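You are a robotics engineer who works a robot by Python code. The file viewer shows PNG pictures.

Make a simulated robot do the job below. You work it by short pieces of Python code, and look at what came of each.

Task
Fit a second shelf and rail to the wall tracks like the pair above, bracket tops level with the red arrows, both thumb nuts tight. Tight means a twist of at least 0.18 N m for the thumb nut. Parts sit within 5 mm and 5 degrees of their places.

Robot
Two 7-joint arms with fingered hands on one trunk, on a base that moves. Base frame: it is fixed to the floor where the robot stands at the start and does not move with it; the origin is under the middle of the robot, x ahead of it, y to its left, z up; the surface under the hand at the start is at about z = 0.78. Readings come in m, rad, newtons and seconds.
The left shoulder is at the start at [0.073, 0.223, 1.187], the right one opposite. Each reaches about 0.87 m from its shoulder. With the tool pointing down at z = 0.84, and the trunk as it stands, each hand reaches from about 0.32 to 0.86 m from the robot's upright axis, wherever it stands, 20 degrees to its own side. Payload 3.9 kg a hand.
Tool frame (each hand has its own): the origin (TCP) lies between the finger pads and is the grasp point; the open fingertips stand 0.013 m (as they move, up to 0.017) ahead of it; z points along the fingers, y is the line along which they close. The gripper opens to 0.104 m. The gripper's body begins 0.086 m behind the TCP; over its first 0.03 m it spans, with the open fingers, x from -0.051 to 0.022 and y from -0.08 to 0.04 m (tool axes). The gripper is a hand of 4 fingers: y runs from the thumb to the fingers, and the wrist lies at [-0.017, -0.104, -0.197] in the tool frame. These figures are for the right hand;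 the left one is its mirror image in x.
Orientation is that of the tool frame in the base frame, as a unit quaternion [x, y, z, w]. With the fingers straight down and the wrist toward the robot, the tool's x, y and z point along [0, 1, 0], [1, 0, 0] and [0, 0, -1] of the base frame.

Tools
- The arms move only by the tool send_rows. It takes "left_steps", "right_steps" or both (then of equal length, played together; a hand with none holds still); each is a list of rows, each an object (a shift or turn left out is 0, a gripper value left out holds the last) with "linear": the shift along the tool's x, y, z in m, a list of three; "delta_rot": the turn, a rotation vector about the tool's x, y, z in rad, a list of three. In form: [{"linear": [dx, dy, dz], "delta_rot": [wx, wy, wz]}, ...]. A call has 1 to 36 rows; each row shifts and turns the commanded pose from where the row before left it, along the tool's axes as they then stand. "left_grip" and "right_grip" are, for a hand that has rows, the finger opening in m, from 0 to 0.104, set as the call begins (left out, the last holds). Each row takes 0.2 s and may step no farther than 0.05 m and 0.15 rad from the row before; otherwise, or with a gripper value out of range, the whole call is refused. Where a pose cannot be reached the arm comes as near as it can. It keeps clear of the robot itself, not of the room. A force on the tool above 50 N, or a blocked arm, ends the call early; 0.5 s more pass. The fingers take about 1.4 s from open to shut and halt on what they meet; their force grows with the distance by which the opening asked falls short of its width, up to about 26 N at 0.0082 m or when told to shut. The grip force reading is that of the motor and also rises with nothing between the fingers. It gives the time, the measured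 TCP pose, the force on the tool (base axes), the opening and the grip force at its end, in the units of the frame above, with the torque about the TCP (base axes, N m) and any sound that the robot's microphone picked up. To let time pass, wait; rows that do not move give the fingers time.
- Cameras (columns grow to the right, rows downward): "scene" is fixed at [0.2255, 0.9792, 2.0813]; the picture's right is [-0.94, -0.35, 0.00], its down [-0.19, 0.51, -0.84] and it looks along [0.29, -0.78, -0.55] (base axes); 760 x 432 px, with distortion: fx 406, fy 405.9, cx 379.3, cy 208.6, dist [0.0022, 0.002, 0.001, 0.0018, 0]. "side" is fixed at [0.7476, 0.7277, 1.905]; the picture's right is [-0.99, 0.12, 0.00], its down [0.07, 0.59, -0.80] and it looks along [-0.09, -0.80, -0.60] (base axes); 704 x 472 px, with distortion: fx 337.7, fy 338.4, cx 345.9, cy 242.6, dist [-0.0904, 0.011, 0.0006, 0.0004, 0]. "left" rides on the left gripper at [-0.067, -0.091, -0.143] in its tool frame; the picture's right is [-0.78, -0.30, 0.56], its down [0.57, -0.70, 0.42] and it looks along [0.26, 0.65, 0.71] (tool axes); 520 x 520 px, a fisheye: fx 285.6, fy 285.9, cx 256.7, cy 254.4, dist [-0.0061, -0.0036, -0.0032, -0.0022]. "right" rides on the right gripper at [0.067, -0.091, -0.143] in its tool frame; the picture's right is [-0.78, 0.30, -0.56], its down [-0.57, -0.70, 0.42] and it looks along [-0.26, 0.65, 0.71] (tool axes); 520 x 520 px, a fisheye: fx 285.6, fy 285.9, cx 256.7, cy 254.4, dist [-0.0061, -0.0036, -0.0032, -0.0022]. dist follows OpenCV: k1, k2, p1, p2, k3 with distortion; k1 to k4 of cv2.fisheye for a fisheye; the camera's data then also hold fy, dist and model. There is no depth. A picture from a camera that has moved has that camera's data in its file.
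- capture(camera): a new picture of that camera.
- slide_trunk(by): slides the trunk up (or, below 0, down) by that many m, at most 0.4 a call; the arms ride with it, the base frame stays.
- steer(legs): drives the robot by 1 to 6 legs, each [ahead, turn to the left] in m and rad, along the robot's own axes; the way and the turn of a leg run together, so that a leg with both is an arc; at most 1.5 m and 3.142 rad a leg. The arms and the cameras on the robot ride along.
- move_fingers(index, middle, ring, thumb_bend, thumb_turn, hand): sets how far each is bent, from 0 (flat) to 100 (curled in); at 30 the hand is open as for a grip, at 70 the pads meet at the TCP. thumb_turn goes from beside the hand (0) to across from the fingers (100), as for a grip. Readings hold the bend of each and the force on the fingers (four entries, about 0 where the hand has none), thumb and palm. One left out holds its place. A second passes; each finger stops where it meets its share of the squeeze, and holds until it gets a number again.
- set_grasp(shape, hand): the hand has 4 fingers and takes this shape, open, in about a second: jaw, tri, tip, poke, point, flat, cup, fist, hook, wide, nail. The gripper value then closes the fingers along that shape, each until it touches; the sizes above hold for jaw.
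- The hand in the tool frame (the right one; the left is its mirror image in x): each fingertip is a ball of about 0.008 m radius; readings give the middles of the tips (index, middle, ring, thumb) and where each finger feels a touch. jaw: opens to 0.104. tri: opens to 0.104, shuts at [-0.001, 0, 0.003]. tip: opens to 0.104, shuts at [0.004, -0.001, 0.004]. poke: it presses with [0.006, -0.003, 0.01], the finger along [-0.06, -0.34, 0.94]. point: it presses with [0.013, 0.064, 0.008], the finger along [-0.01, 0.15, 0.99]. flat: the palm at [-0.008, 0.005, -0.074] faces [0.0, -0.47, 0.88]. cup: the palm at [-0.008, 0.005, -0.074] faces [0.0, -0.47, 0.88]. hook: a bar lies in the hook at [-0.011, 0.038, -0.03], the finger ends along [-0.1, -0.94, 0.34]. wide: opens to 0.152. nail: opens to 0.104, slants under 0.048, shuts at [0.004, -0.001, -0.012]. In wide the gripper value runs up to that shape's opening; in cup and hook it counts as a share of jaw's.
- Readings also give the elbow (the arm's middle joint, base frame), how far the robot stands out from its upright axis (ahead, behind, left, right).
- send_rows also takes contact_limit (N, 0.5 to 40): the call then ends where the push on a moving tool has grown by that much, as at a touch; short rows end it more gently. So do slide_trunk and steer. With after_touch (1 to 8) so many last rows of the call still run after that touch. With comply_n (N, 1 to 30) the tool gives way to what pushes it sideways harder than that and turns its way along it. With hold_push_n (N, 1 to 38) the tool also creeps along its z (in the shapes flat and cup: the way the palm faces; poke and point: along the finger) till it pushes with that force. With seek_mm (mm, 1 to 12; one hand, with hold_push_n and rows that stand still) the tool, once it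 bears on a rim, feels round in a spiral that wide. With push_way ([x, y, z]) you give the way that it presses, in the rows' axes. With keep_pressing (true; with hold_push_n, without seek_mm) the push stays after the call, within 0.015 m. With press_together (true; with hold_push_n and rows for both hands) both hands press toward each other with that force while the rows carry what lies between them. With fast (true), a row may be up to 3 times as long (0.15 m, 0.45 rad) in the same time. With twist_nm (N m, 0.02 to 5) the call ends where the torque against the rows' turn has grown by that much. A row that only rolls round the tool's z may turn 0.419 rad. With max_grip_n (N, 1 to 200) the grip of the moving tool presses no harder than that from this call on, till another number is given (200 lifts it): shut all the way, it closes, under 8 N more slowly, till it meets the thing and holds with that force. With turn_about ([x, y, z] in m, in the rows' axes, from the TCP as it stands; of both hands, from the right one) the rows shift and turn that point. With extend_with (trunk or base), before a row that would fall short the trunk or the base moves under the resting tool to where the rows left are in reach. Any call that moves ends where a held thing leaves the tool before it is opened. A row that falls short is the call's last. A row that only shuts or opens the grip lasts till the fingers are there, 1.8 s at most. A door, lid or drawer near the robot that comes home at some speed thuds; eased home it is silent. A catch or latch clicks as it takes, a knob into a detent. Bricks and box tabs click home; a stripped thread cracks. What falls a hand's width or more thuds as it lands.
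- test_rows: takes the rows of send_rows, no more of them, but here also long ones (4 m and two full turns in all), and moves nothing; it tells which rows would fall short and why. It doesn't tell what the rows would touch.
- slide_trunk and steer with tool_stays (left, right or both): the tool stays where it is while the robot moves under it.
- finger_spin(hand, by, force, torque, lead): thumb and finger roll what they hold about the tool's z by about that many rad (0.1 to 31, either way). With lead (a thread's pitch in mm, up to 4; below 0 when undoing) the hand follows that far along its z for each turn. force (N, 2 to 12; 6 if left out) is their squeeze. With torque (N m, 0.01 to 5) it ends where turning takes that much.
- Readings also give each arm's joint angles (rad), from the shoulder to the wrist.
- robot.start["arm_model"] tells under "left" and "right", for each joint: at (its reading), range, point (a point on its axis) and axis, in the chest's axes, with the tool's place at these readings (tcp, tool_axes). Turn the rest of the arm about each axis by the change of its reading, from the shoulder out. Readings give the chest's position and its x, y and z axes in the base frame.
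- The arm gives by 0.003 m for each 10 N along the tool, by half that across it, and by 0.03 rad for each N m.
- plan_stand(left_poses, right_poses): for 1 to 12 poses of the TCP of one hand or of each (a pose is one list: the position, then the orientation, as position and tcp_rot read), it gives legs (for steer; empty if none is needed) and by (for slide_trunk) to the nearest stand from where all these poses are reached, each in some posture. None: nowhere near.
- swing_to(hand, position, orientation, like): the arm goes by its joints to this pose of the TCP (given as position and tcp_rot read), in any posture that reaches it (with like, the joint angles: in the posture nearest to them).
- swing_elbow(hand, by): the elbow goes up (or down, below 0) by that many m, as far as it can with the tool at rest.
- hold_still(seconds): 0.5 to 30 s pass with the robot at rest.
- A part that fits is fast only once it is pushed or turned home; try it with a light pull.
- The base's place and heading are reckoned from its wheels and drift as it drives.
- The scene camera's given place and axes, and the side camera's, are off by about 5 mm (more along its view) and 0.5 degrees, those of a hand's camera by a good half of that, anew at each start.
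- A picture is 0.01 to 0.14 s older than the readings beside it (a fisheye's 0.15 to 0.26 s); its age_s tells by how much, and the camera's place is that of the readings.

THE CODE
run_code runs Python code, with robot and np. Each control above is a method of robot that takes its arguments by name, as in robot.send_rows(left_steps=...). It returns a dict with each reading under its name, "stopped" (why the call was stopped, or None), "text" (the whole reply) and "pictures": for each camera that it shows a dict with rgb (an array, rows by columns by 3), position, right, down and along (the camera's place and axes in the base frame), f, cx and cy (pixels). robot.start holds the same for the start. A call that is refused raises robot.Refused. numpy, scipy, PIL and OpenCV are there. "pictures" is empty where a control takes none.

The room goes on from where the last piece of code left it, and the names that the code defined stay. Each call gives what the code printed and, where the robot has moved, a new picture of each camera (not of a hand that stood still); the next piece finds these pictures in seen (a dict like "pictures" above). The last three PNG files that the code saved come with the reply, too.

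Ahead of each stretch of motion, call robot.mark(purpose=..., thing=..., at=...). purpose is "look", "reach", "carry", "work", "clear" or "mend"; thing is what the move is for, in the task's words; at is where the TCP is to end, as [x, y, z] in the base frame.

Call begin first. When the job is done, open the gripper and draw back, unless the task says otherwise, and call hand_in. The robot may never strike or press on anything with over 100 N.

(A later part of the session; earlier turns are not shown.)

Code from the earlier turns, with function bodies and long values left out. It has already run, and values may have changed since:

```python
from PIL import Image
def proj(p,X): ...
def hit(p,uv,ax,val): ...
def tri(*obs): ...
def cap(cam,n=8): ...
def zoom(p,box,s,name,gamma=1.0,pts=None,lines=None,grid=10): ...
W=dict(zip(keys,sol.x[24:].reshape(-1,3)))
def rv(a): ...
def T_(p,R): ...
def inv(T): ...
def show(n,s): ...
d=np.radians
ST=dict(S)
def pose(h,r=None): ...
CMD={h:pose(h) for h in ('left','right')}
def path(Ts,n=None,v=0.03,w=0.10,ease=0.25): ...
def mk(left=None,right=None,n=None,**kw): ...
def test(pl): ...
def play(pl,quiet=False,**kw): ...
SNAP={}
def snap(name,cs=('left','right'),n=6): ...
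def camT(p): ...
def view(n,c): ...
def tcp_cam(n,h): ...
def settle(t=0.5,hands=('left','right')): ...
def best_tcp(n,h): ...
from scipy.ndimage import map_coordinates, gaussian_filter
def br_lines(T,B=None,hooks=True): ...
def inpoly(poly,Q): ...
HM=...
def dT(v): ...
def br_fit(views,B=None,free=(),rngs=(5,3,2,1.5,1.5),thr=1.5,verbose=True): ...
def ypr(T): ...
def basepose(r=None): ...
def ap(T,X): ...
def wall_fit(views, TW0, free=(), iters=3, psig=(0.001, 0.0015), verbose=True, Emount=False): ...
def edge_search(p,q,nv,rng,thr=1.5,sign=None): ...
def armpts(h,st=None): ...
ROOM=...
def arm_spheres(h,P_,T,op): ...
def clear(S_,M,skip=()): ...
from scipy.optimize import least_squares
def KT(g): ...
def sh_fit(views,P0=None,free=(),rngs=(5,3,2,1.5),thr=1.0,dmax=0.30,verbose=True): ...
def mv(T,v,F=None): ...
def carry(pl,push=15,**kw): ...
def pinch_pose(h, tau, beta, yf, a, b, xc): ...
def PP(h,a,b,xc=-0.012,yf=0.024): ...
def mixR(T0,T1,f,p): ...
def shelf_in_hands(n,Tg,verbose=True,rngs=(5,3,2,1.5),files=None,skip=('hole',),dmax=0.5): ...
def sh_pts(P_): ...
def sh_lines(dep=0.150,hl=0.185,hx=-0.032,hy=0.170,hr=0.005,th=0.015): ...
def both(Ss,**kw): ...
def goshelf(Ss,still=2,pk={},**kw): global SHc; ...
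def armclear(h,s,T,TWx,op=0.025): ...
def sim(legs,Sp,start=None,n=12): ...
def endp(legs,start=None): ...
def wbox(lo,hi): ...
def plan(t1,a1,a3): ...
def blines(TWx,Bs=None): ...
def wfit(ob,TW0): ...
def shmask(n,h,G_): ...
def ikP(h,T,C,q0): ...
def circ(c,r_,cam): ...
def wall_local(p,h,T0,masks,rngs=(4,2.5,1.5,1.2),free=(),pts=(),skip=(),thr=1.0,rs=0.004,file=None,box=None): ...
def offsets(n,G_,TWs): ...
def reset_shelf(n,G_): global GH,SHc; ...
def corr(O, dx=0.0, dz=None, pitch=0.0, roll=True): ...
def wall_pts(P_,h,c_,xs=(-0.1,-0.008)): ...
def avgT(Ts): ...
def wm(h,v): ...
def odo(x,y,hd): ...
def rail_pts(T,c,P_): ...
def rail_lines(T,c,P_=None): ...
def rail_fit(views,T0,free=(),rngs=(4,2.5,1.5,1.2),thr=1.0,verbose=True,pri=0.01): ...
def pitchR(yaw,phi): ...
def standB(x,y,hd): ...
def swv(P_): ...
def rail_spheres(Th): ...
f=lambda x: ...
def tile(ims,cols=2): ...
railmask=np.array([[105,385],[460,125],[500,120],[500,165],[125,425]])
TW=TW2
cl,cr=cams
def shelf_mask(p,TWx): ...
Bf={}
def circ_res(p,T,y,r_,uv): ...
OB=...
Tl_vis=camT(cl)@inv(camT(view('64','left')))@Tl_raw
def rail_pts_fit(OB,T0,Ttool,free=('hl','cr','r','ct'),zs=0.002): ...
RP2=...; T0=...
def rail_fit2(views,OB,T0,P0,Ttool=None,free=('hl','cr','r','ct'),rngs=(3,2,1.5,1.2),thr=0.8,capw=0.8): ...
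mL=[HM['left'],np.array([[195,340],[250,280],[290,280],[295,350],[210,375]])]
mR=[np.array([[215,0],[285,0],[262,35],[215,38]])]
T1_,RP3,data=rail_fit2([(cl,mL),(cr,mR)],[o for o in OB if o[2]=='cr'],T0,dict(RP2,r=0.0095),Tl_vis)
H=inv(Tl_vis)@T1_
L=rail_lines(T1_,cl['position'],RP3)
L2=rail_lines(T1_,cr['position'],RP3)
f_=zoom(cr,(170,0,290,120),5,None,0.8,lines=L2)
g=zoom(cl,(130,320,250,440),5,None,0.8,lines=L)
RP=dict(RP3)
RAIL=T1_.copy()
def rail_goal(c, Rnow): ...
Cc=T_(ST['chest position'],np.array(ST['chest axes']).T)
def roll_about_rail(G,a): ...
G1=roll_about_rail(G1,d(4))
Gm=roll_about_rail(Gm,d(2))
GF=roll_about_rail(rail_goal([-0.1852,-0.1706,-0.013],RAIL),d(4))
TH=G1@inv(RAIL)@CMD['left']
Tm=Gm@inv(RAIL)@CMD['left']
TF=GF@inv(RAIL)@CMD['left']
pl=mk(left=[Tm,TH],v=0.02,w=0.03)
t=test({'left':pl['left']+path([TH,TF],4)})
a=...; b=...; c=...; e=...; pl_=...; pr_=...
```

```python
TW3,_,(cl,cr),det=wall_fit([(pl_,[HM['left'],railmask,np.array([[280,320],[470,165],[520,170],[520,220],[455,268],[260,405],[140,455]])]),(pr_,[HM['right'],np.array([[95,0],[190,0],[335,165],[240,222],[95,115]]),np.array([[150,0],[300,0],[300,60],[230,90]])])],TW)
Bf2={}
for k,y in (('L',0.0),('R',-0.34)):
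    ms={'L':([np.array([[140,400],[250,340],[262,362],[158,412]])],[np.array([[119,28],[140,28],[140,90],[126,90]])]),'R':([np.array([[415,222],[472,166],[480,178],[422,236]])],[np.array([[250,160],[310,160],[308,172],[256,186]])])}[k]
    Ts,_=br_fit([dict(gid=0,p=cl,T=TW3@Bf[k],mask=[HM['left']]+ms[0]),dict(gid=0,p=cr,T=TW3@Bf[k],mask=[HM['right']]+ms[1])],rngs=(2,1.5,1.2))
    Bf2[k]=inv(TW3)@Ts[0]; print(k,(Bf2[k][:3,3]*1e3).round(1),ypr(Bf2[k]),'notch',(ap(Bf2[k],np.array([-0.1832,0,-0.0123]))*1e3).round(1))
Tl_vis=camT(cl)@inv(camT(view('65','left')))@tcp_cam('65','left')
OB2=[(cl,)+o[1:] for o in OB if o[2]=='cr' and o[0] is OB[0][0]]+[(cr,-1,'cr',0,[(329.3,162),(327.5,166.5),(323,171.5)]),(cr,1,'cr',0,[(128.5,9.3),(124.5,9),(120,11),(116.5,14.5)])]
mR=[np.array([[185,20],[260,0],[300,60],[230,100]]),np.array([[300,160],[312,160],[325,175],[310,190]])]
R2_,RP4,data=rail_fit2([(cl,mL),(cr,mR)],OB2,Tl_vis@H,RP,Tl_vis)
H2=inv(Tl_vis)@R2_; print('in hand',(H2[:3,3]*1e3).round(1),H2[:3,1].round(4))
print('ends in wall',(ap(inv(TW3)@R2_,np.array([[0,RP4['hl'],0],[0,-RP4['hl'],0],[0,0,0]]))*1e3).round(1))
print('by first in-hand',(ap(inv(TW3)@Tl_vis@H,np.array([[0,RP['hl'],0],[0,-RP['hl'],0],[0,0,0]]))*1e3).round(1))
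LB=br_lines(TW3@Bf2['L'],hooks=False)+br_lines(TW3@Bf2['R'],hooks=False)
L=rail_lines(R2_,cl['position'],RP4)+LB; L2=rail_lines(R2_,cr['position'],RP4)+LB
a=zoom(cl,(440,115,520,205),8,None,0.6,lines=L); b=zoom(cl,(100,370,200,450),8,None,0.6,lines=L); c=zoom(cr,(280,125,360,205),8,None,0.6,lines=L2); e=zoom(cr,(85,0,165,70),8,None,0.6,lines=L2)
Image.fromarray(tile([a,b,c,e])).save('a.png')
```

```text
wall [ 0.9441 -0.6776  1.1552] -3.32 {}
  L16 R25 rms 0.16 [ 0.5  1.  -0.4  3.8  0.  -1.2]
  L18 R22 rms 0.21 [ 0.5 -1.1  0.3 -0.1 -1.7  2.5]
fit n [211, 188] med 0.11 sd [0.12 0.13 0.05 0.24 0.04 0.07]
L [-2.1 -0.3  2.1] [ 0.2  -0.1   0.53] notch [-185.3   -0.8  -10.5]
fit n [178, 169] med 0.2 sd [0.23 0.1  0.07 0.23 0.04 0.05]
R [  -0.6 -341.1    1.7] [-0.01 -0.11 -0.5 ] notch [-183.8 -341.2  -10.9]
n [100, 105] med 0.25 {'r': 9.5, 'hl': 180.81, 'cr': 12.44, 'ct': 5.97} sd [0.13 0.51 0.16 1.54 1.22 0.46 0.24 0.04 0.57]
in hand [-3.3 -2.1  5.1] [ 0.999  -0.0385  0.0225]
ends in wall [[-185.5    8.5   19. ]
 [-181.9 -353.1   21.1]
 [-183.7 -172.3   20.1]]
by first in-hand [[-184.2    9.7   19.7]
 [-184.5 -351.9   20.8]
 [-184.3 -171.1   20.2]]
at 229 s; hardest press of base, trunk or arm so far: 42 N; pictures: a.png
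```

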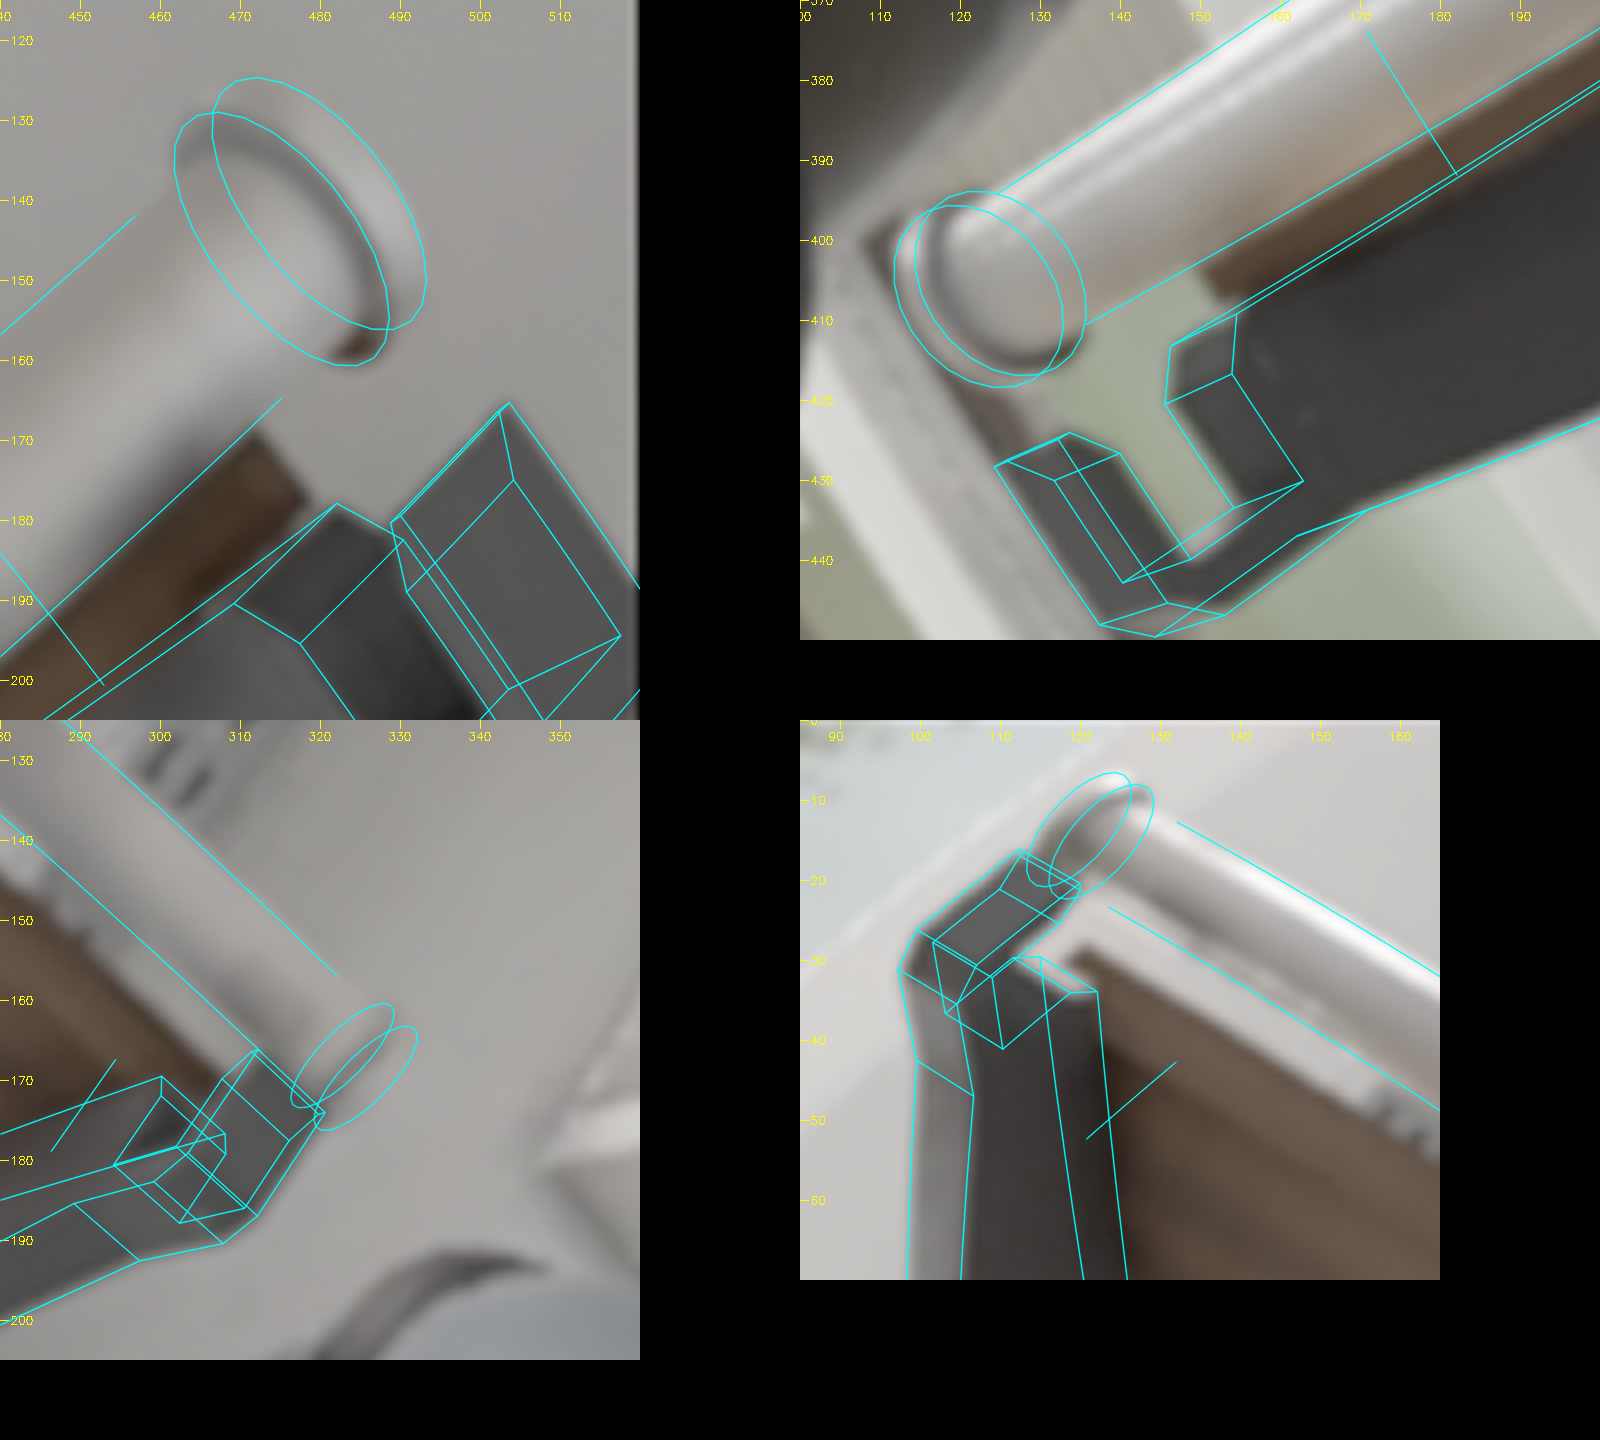

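```python
TW=TW3
Ta=wm('left',[-0.0006,0.0008,-0.008]); Tb=wm('left',[-0.0006,0.0008,-0.0325])
robot.mark(purpose='carry',thing='rail',at=Tb[:3,3].tolist())
C0=CMD['left'].copy()
pl=mk(left=[Ta,Tb],n=8,ease=0.2)
r=play(pl,contact_limit=4); print(r['left_touch']); print('went',((inv(TW)@pose('left'))[:3,3]-(inv(TW)@C0)[:3,3])*1e3)
settle(0.5)
snap('66'); pl_,pr_=view('66','left'),view('66','right')
a=zoom(pl_,(440,105,520,205),8,None,0.6); b=zoom(pl_,(90,360,190,440),8,None,0.6); c=zoom(pr_,(270,135,350,215),8,None,0.6); e=zoom(pr_,(85,0,165,70),8,None,0.6)
Image.fromarray(tile([a,b,c,e])).save('a.png')
```

```text
t 231.5 stopped: stopped in row 8 (left hand): the force on the tool changed by as much as was asked; the commanded pose now lies on the row's line, as far along as the tool got | base [0.0717, -0.6369, -0.138] chest [0.0724, -0.6368, 1.4808]
left [0.7461, -0.8339, 1.1488] dev [0.7 1.5 2.8] [-0.1  0.2 -0.2] F [0.2, 0.6, 0.3] M [0.03, -0.01, -0.03] open 0.0136 grip 14.2 ff [6.9, 2.6, 2.5, 0.0, 12.3, 0.1] q [ 0.88 -0.06 -1.41  0.62 -0.96 -1.21  2.19]
   left_touch : [[-0.0076, 0.0099, 0.0047], [0.0112, 0.0094, 0.0032], [0.0297, 0.0079, 0.0021], [0.0002, -0.0094, 0.0026]]
   left joints allow a turn about the tool's z of : [2.269, -0.175]
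   hardest press of base, trunk or arm so far : 42 N
   stops so far : 1
   stopped in row 8 (left hand) : the force on the tool changed by as much as was asked; the commanded pose now lies on the row's line, as far along as the tool got
[[-0.0076, 0.0099, 0.0047], [0.0112, 0.0094, 0.0032], [0.0297, 0.0079, 0.0021], [0.0002, -0.0094, 0.0026]]
went [  0.0133   2.3554 -29.6816]
settled t 232.0 {'left': ([-0.03, 0.28, -0.81], [0.03, -0.01, -0.02], 0.0136, [6.8, 2.5, 2.5, 0.1, 12.6, 0.0]), 'right': ([-0.1, 0.5, 0.0], [0.02, 0.01, 0.0], 0.0368, [0.0, 0.0, 0.0, 0.0, 0.0, 0.0])}
at 232 s; hardest press of base, trunk or arm so far: 42 N; pictures: scene, left, side, a.png
```

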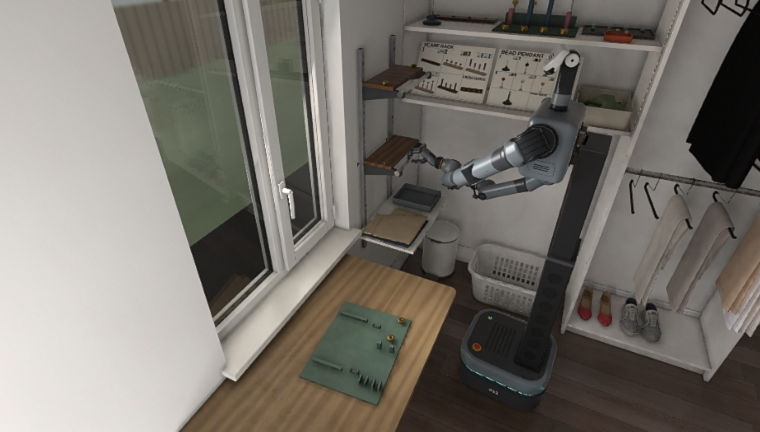

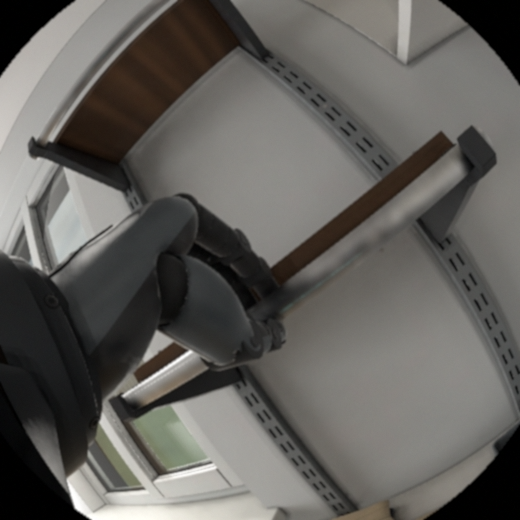

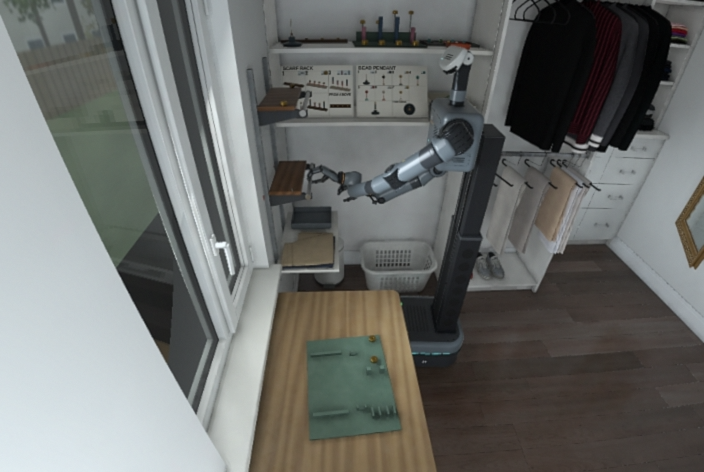

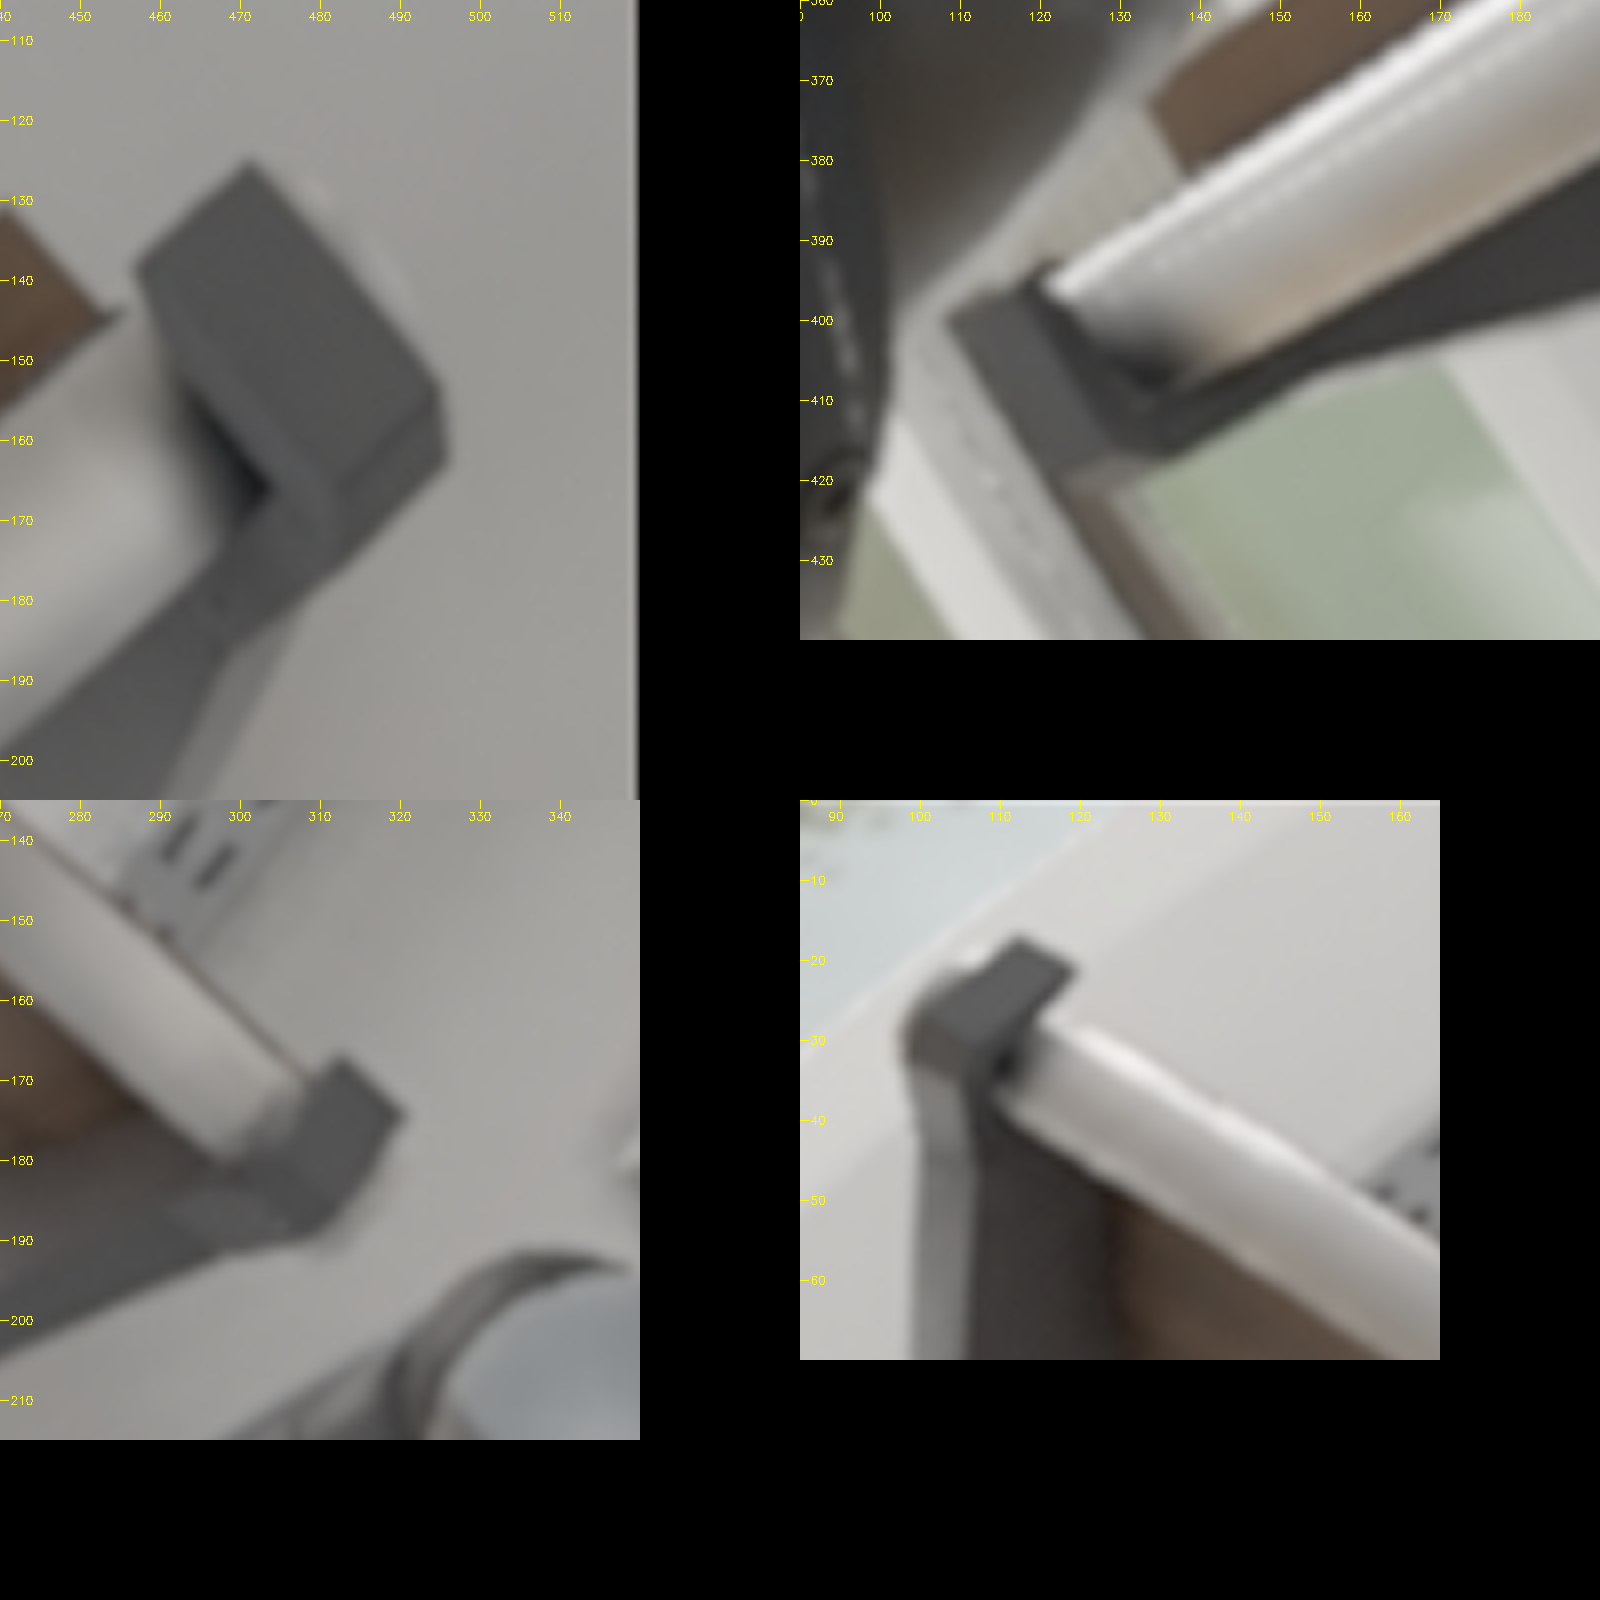

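```python
ims=[]
for n,c,box in [('61','left',(385,310,465,390)),('62','left',(390,320,470,400)),('62','right',(50,252,90,292)),('62','right',(93,295,133,335)),('60','left',(388,322,468,402))]:
    ims.append(zoom(view(n,c),box,560/(box[2]-box[0]),None,0.7))
sc=cap('scene',8); sd=cap('side',8)
ims.append(zoom(sd,(255,80,315,140),560/60,None,0.6))
Image.fromarray(tile(ims,3)).save('a.png')
print(list(SNAP.keys()))
```

```text
['0', '1', '2', '3', '4', '4f', '5', '6', '7', '8', '9', '10', '11', '12', '13', '14', '15', '16', '17', '18', '19', '20', '21', '22', '23', '24', '25', '26', '27', '28', '29', '30', '31', '32', '33', '34', '35', '36', '37', '38', '39', '40', '41', '42', '43', '44', '45', '46', '47', '48', '49', '50', '51', '51f', '52', '53', '54', '55', '56', '57', '58', '59', '60', '61', '62', '63', '64', '65', '66']
at 232 s; hardest press of base, trunk or arm so far: 42 N; pictures: a.png
```

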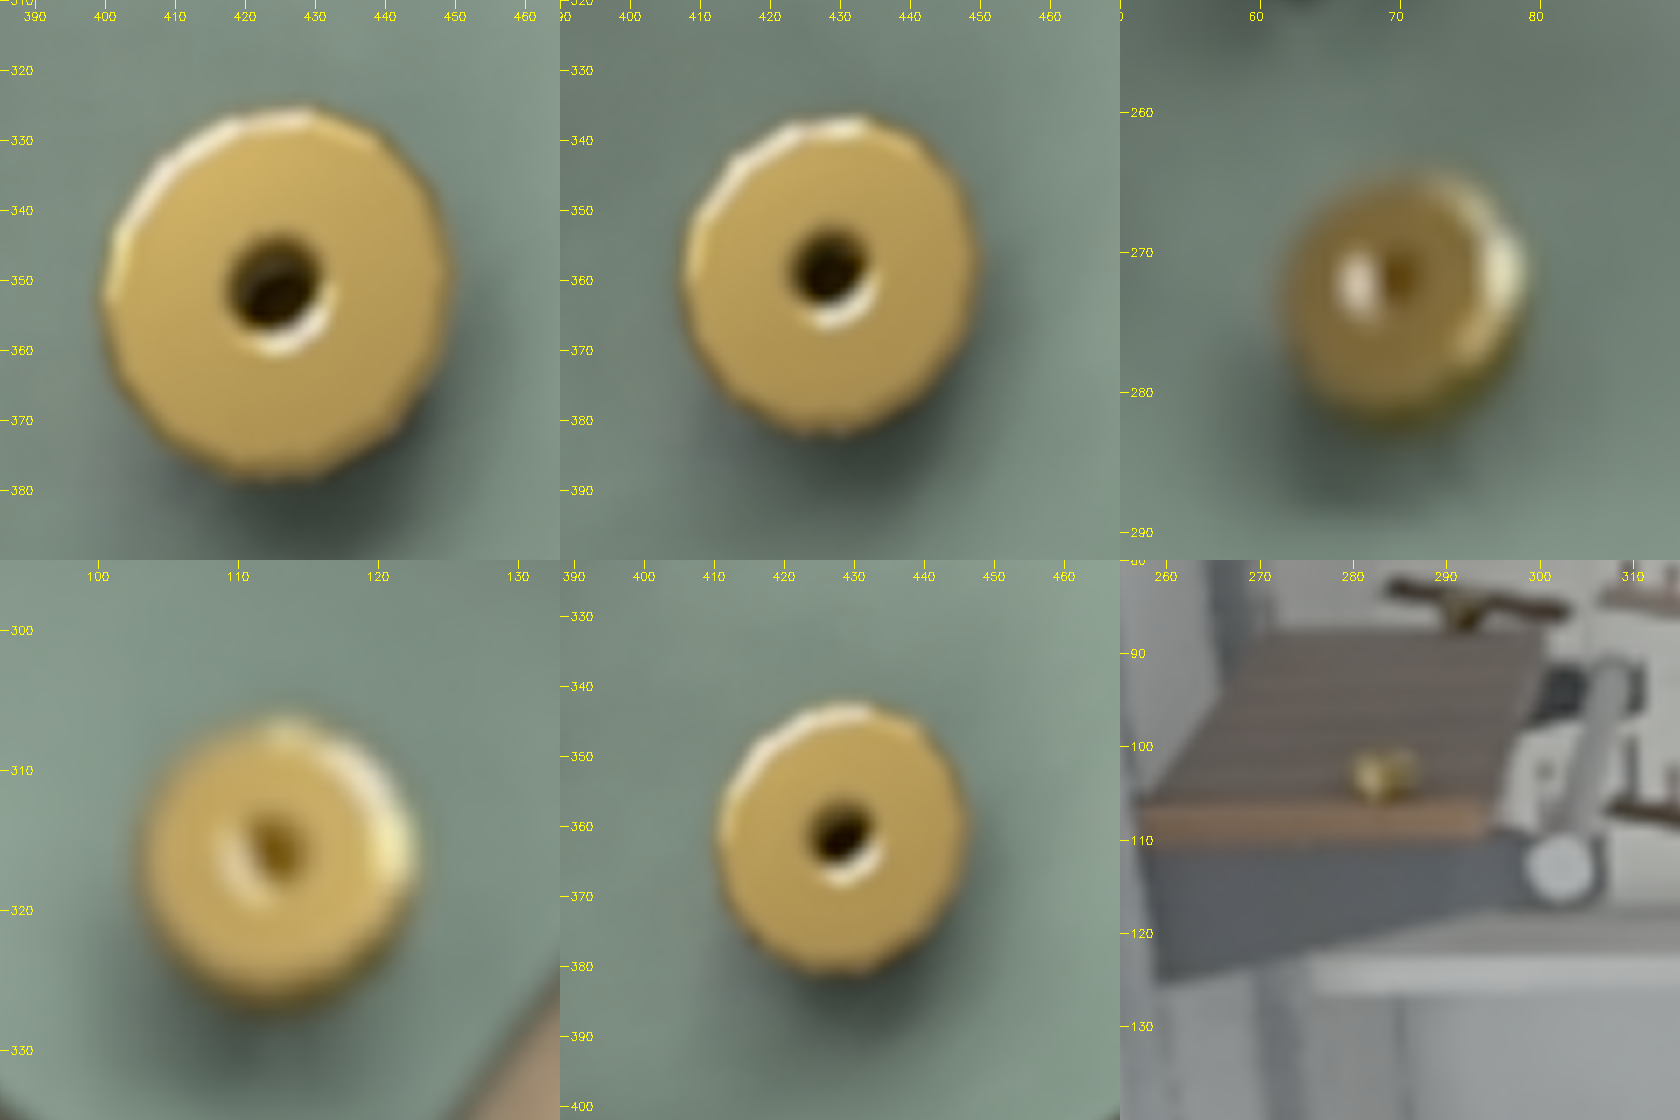

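```python
c_=[]
for n,s_ in SNAP.items():
    for c in ('left','right'):
        if c not in s_: continue
        p=view(n,c)
        for k in('nut1','nut2'):
            X=np.array(W[k]); v=X-p['position']; D_=np.linalg.norm(v); q=proj(p,X)[0]
            if v@p['along']>0 and (q>15).all() and (q<505).all() and np.hypot(*(q-260))<285 and not inpoly(HM[c],q[None])[0]:
                c_.append((np.hypot(*v[:2])/D_/D_,n,c,k,q,np.degrees(np.arccos(-v[2]/D_)),D_))
c_.sort(key=lambda x:-x[0]); ims=[]
for x in c_[:12]:
    print(round(x[0],2),x[1:4],x[4].round(0),round(x[5]),round(x[6],3)); w=int(285*0.04/x[6]); u,v=x[4].astype(int)
    ims.append(zoom(view(x[1],x[2]),(u-w,v-w,u+w,v+w),420/(2*w),None,0.7,grid=10))
Image.fromarray(tile(ims,4)).save('a.png')
```

```text
3.14 ('3', 'left', 'nut2') [441. 133.] 39 0.202
3.13 ('2', 'left', 'nut2') [441. 132.] 40 0.204
3.04 ('8', 'left', 'nut2') [497. 189.] 33 0.177
2.78 ('6', 'left', 'nut2') [494. 187.] 29 0.177
2.7 ('7', 'left', 'nut2') [495. 188.] 29 0.18
2.61 ('41', 'right', 'nut1') [410. 401.] 53 0.306
2.6 ('48', 'right', 'nut1') [412. 413.] 55 0.315
2.57 ('47', 'right', 'nut1') [403. 421.] 55 0.318
2.55 ('40', 'right', 'nut1') [405. 403.] 52 0.311
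2.52 ('45', 'right', 'nut2') [361. 446.] 54 0.32
2.52 ('44', 'right', 'nut2') [360. 448.] 54 0.322
2.51 ('42', 'right', 'nut2') [348. 461.] 56 0.329
at 232 s; hardest press of base, trunk or arm so far: 42 N; pictures: a.png
```

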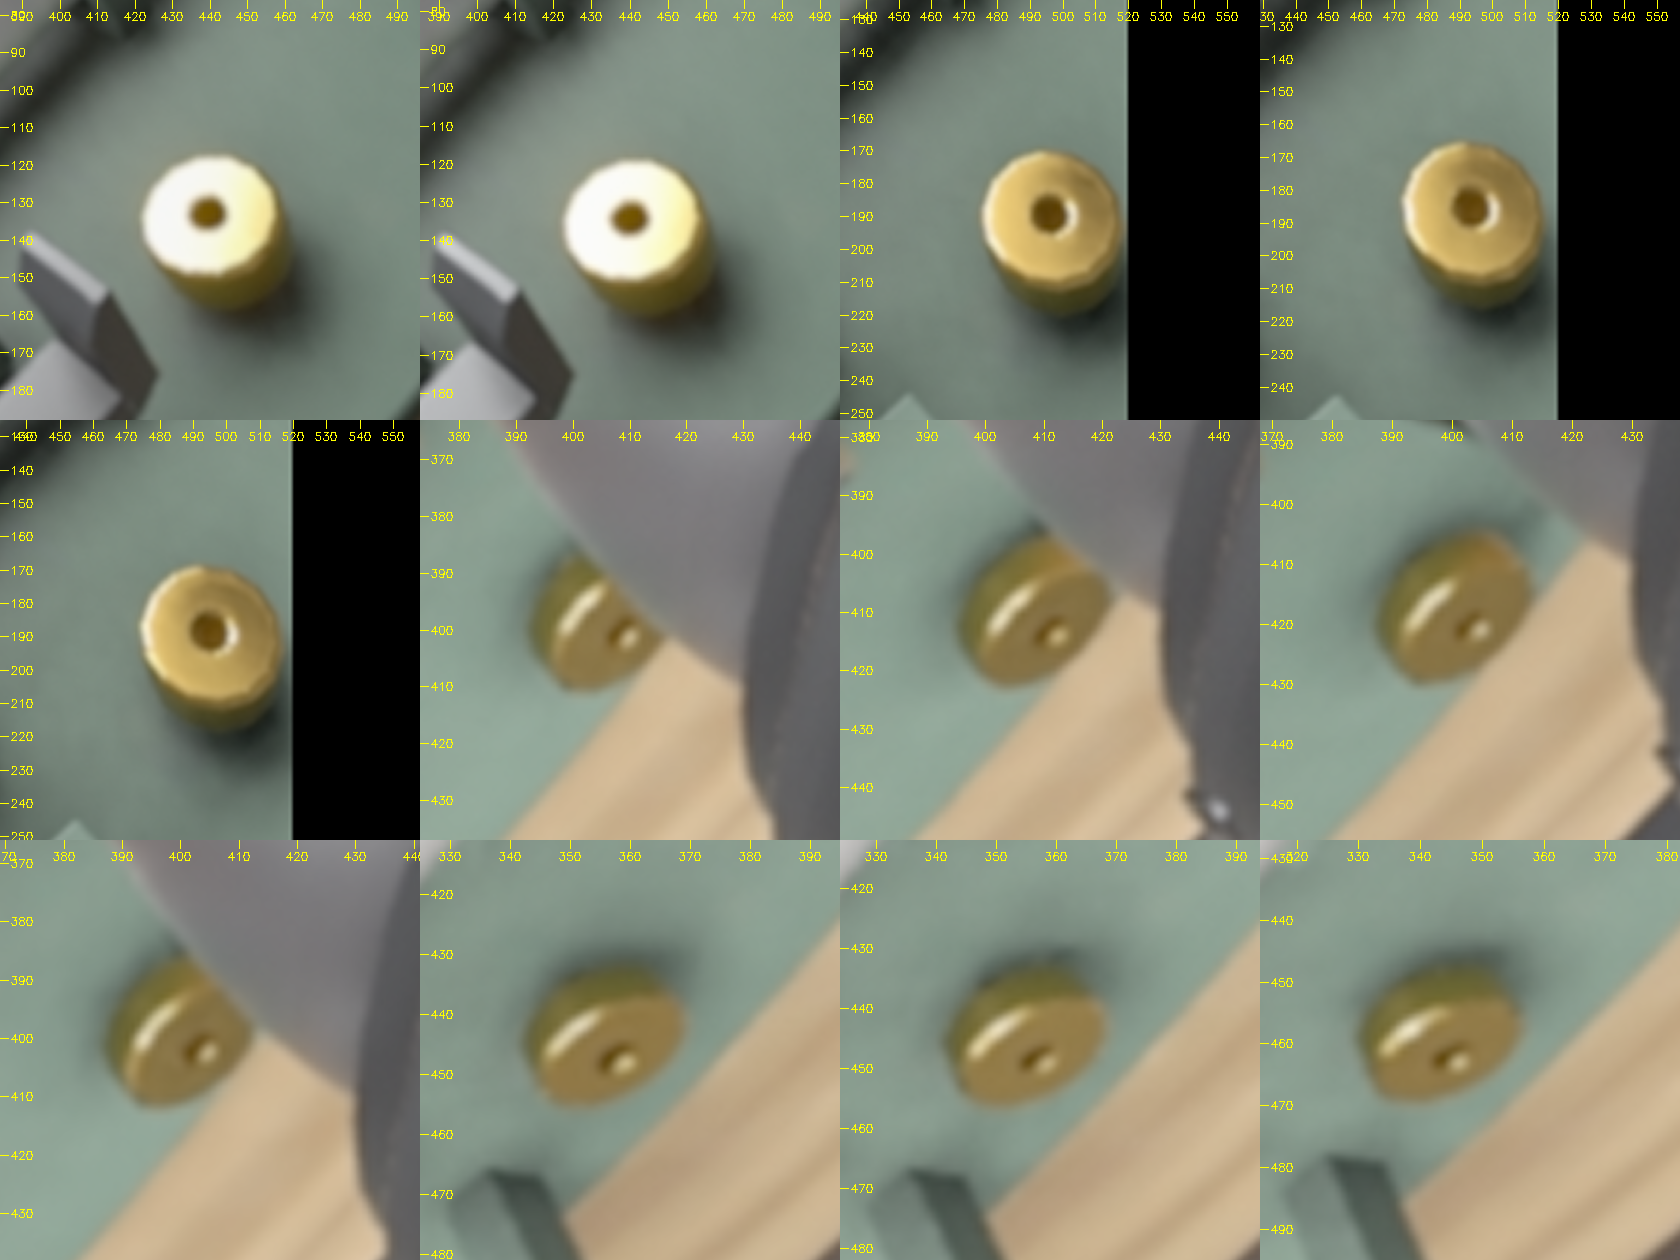

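```python
def circ(c,r_,n=49,T=None):
    t=np.linspace(0,2*np.pi,n); X=np.array(c)+np.c_[r_*np.cos(t),r_*np.sin(t),0*t]; return X if T is None else ap(T,X)
def nut_outline(p,uv,rpx,n=48):
    # outline of the brass blob against its ground, by colour
    im=p['rgbf']; s=(im[...,0]-im[...,2])/(im.sum(2)+30); t=np.linspace(0,2*np.pi,n,endpoint=False); rr=np.arange(0.55*rpx,1.8*rpx,0.1); o=[]
    for a in t:
        v=map_coordinates(s,[uv[1]+rr*np.sin(a),uv[0]+rr*np.cos(a)],order=1); g=-np.gradient(v); i=g.argmax(); o.append(np.array(uv)+rr[i]*np.array([np.cos(a),np.sin(a)]))
    return np.array(o)
X2,e=tri((view('61','left'),(425,351.7)),(view('62','left'),(429.3,359.7)),(view('60','left'),(428.7,362.3)),(view('62','right'),(68.9,272.2))); print(X2,e)
for n,c,uv,rp in [('61','left',(425,351.7),25),('62','left',(429.3,359.7),22),('60','left',(428.7,362.3),19)]:
    p=view(n,c); o=nut_outline(p,uv,rp); Q=np.array([hit(p,u,2,X2[2]-0.0007) for u in o]); s=least_squares(lambda x: np.linalg.norm(Q[:,:2]-x[:2],axis=1)-x[2],np.r_[X2[:2],0.0125],loss='soft_l1',f_scale=0.0003); print(n,s.x.round(4))
ims=[]
for n,c,uv in [('3','left',(440.5,133)),('8','left',(497,188.5)),('45','right',(358,448))]:
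    p=view(n,c); X=hit(p,uv,2,X2[2]); w=int(285*0.025/np.linalg.norm(X-p['position'])); u,v=int(uv[0]),int(uv[1])
    ims.append(zoom(p,(u-w,v-w+4,u+w,v+w+4),600/(2*w),None,0.6,lines=[circ(X,0.0125),circ(X-[0,0,0.012],0.0125),circ(X-[0,0,0.016],0.0125)]))
Image.fromarray(tile(ims,3)).save('a.png'); print({k:np.round(v,4) for k,v in W.items() if 'mat' in k or 'nut' in k})
```

```text
[ 0.5487 -0.0042  0.8023] [[-2.0, 0.7], [2.0, -0.9], [-0.3, 0.1], [-0.1, 0.1]]
61 [ 0.5476 -0.0051  0.0132]
62 [ 0.5485 -0.0025  0.0135]
60 [ 0.548  -0.0041  0.0134]
{'nut1': array([ 0.5392, -0.1127,  0.8013]), 'nut2': array([ 0.5497, -0.0161,  0.8014]), 'matNL': array([0.5057, 0.249 , 0.7843]), 'matNR': array([ 0.5039, -0.1384,  0.7842]), 'unutL': array([ 0.8307, -0.7046,  1.5678]), 'unutR': array([ 0.8011, -1.0431,  1.5678]), 'matFR': array([ 0.8026, -0.1388,  0.7843]), 'matFL': array([0.8095, 0.2477, 0.7843])}
at 232 s; hardest press of base, trunk or arm so far: 42 N; pictures: a.png
```

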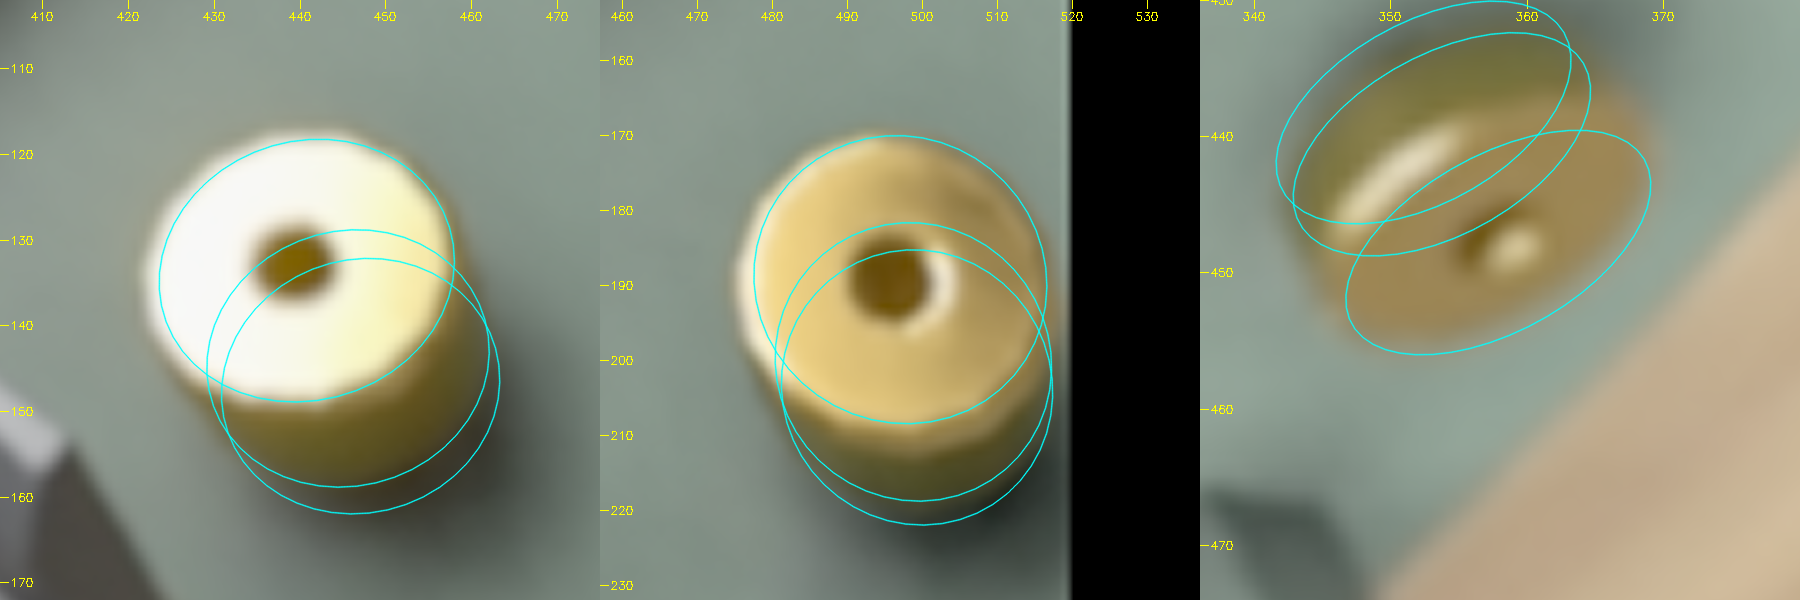

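```python
B=basepose(); Bi=inv(B); Cc=T_(ST['chest position'],np.array(ST['chest axes']).T)
CMD['left']=best_tcp('66','left')
ROOM['rail2']=([-0.197,-0.358,-0.023],[-0.172,0.016,0.002])
Ta=CMD['left']@T_([0,0,-0.05],np.eye(3)); Tb=B@T_((0.55,-0.03,1.11),pitchR(d(2),d(35))); Tc=B@T_((0.44,0.06,0.95),pitchR(0,0))
pl=mk(left=[Ta,Tb,Tc],v=0.04,w=0.11); test(pl)
ql=np.array(ST['left_joint angles']); SR=arm_spheres('right',armpts('right'),pose('right'),0.037)
for a in pl['left']:
    sl=ikP('left',a,Cc,ql); ql=sl['q']; SL=arm_spheres('left',sl['P'],a,0.036)
    m=min((np.linalg.norm(x[1]-y[1])-x[2]-y[2],x[0],y[0]) for x in SL for y in SR); c=min(clear(SL,inv(TW)).items(),key=lambda kv:kv[1][0])
    print(ap(Bi,a[:3,3]).round(3),round(m[0],3),m[1:],sl['margin'],c[0],round(c[1][0],3))
```

```text
test: 12 rows every row is in reach
left fingertips at the last pose, as now bent (base frame): [[0.53, -0.647, 0.946], [0.532, -0.628, 0.946], [0.534, -0.608, 0.95], [0.501, -0.635, 0.947]]
[ 0.687 -0.104  1.153] 0.079 ('left hand', 'right hand') 0.34 rail2 0.001
[ 0.666 -0.106  1.165] 0.085 ('left hand', 'right hand') 0.38 rail2 0.019
[ 0.635 -0.096  1.164] 0.104 ('left hand', 'right hand') 0.45 rail2 0.033
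[ 0.606 -0.073  1.145] 0.13 ('left hand', 'right hand') 0.52 rail2 0.049
[ 0.578 -0.051  1.126] 0.153 ('left hand', 'right hand') 0.57 rail2 0.073
[ 0.551 -0.03   1.102] 0.163 ('left hand', 'right hand') 0.61 rail2 0.096
[ 0.524 -0.009  1.072] 0.163 ('left hand', 'right hand') 0.66 brL 0.113
[0.5   0.011 1.037] 0.162 ('left hand', 'right hand') 0.69 brL 0.13
[0.476 0.031 1.002] 0.162 ('left hand', 'right hand') 0.74 brL 0.156
[0.456 0.047 0.973] 0.164 ('left hand', 'right hand') 0.77 low 0.142
[0.444 0.057 0.956] 0.166 ('left hand', 'right hand') 0.8 low 0.128
[0.44 0.06 0.95] 0.167 ('left hand', 'right hand') 0.81 low 0.124
at 232 s; hardest press of base, trunk or arm so far: 42 N; pictures: scene, side
```

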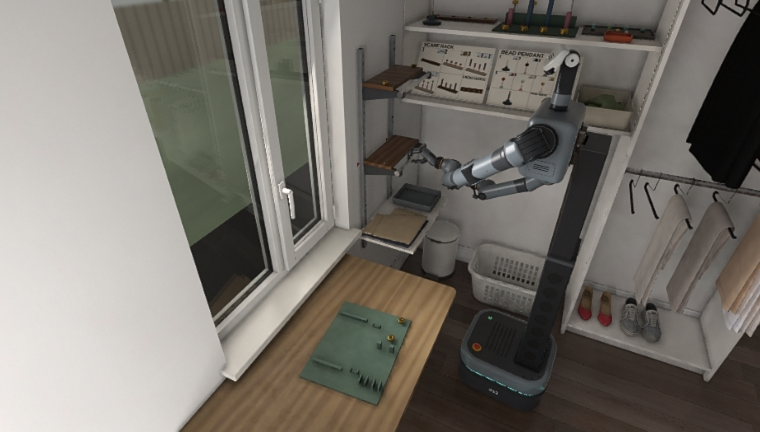

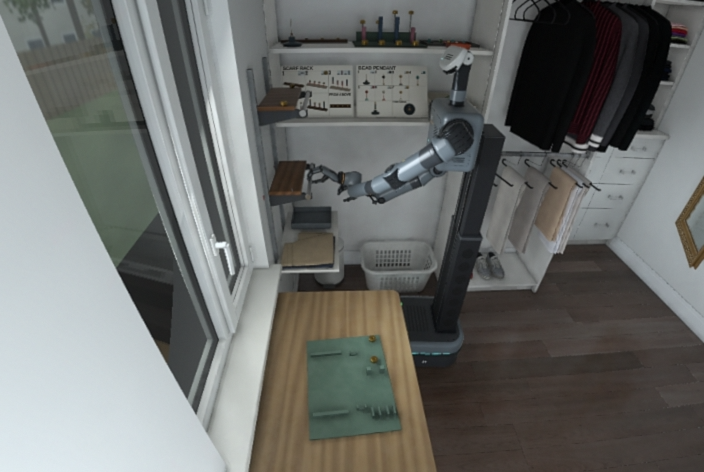

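```python
robot.mark(purpose='clear',thing='rail',at=Tc[:3,3].tolist())
r=play({'left':[CMD['left']]},left_grip=0.036)
if r['left_opening']>0.03 and max(r['left_finger forces'])<1:
    pl['left']+=[pl['left'][-1]]
    r=play(pl)
    snap('67'); pr_=view('67','right')
    c=zoom(pr_,(60,0,350,220),5,'a.png',0.6,grid=20)
```

```text
t 233.4 stopped: None | base [0.0717, -0.6369, -0.138] chest [0.0722, -0.6368, 1.4809]
left [0.7463, -0.834, 1.1486] dev [ 1.2  0.5 -0.9] [-0.  -0.1  0. ] F [0.1, -0.2, 0.6] M [0.05, 0.02, 0.01] open 0.0337 grip 0.1 ff [0.1, 0.0, 0.0, 0.0, 0.1, 0.0] q [ 0.88 -0.06 -1.41  0.61 -0.96 -1.21  2.2 ]
   left_mean force : [-0.05, 0.05, -0.17]
   right_mean force : [0.07, 0.13, -0.24]
   left joints allow a turn about the tool's z of : [2.269, -0.175]
   hardest press of base, trunk or arm so far : 42 N
   stops so far : 1
t 236.3 stopped: None | base [0.0717, -0.6369, -0.138] chest [0.0721, -0.6365, 1.481]
left [0.5163, -0.6353, 0.9502] dev [0.5 2.7 0.2] [ 0.1 -0.1 -0. ] F [-0.1, -0.4, -0.1] M [0.0, -0.01, 0.0] open 0.0341 grip 0.1 ff [0.1, 0.0, 0.0, 0.0, 0.0, 0.0] q [ 0.32  0.63 -1.29  1.75 -0.2  -1.11  1.52]
   left joints allow a turn about the tool's z of : [6.283, -1.571]
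   hardest press of base, trunk or arm so far : 42 N
   stops so far : 1
at 236 s; hardest press of base, trunk or arm so far: 42 N; pictures: scene, left, side, a.png
```

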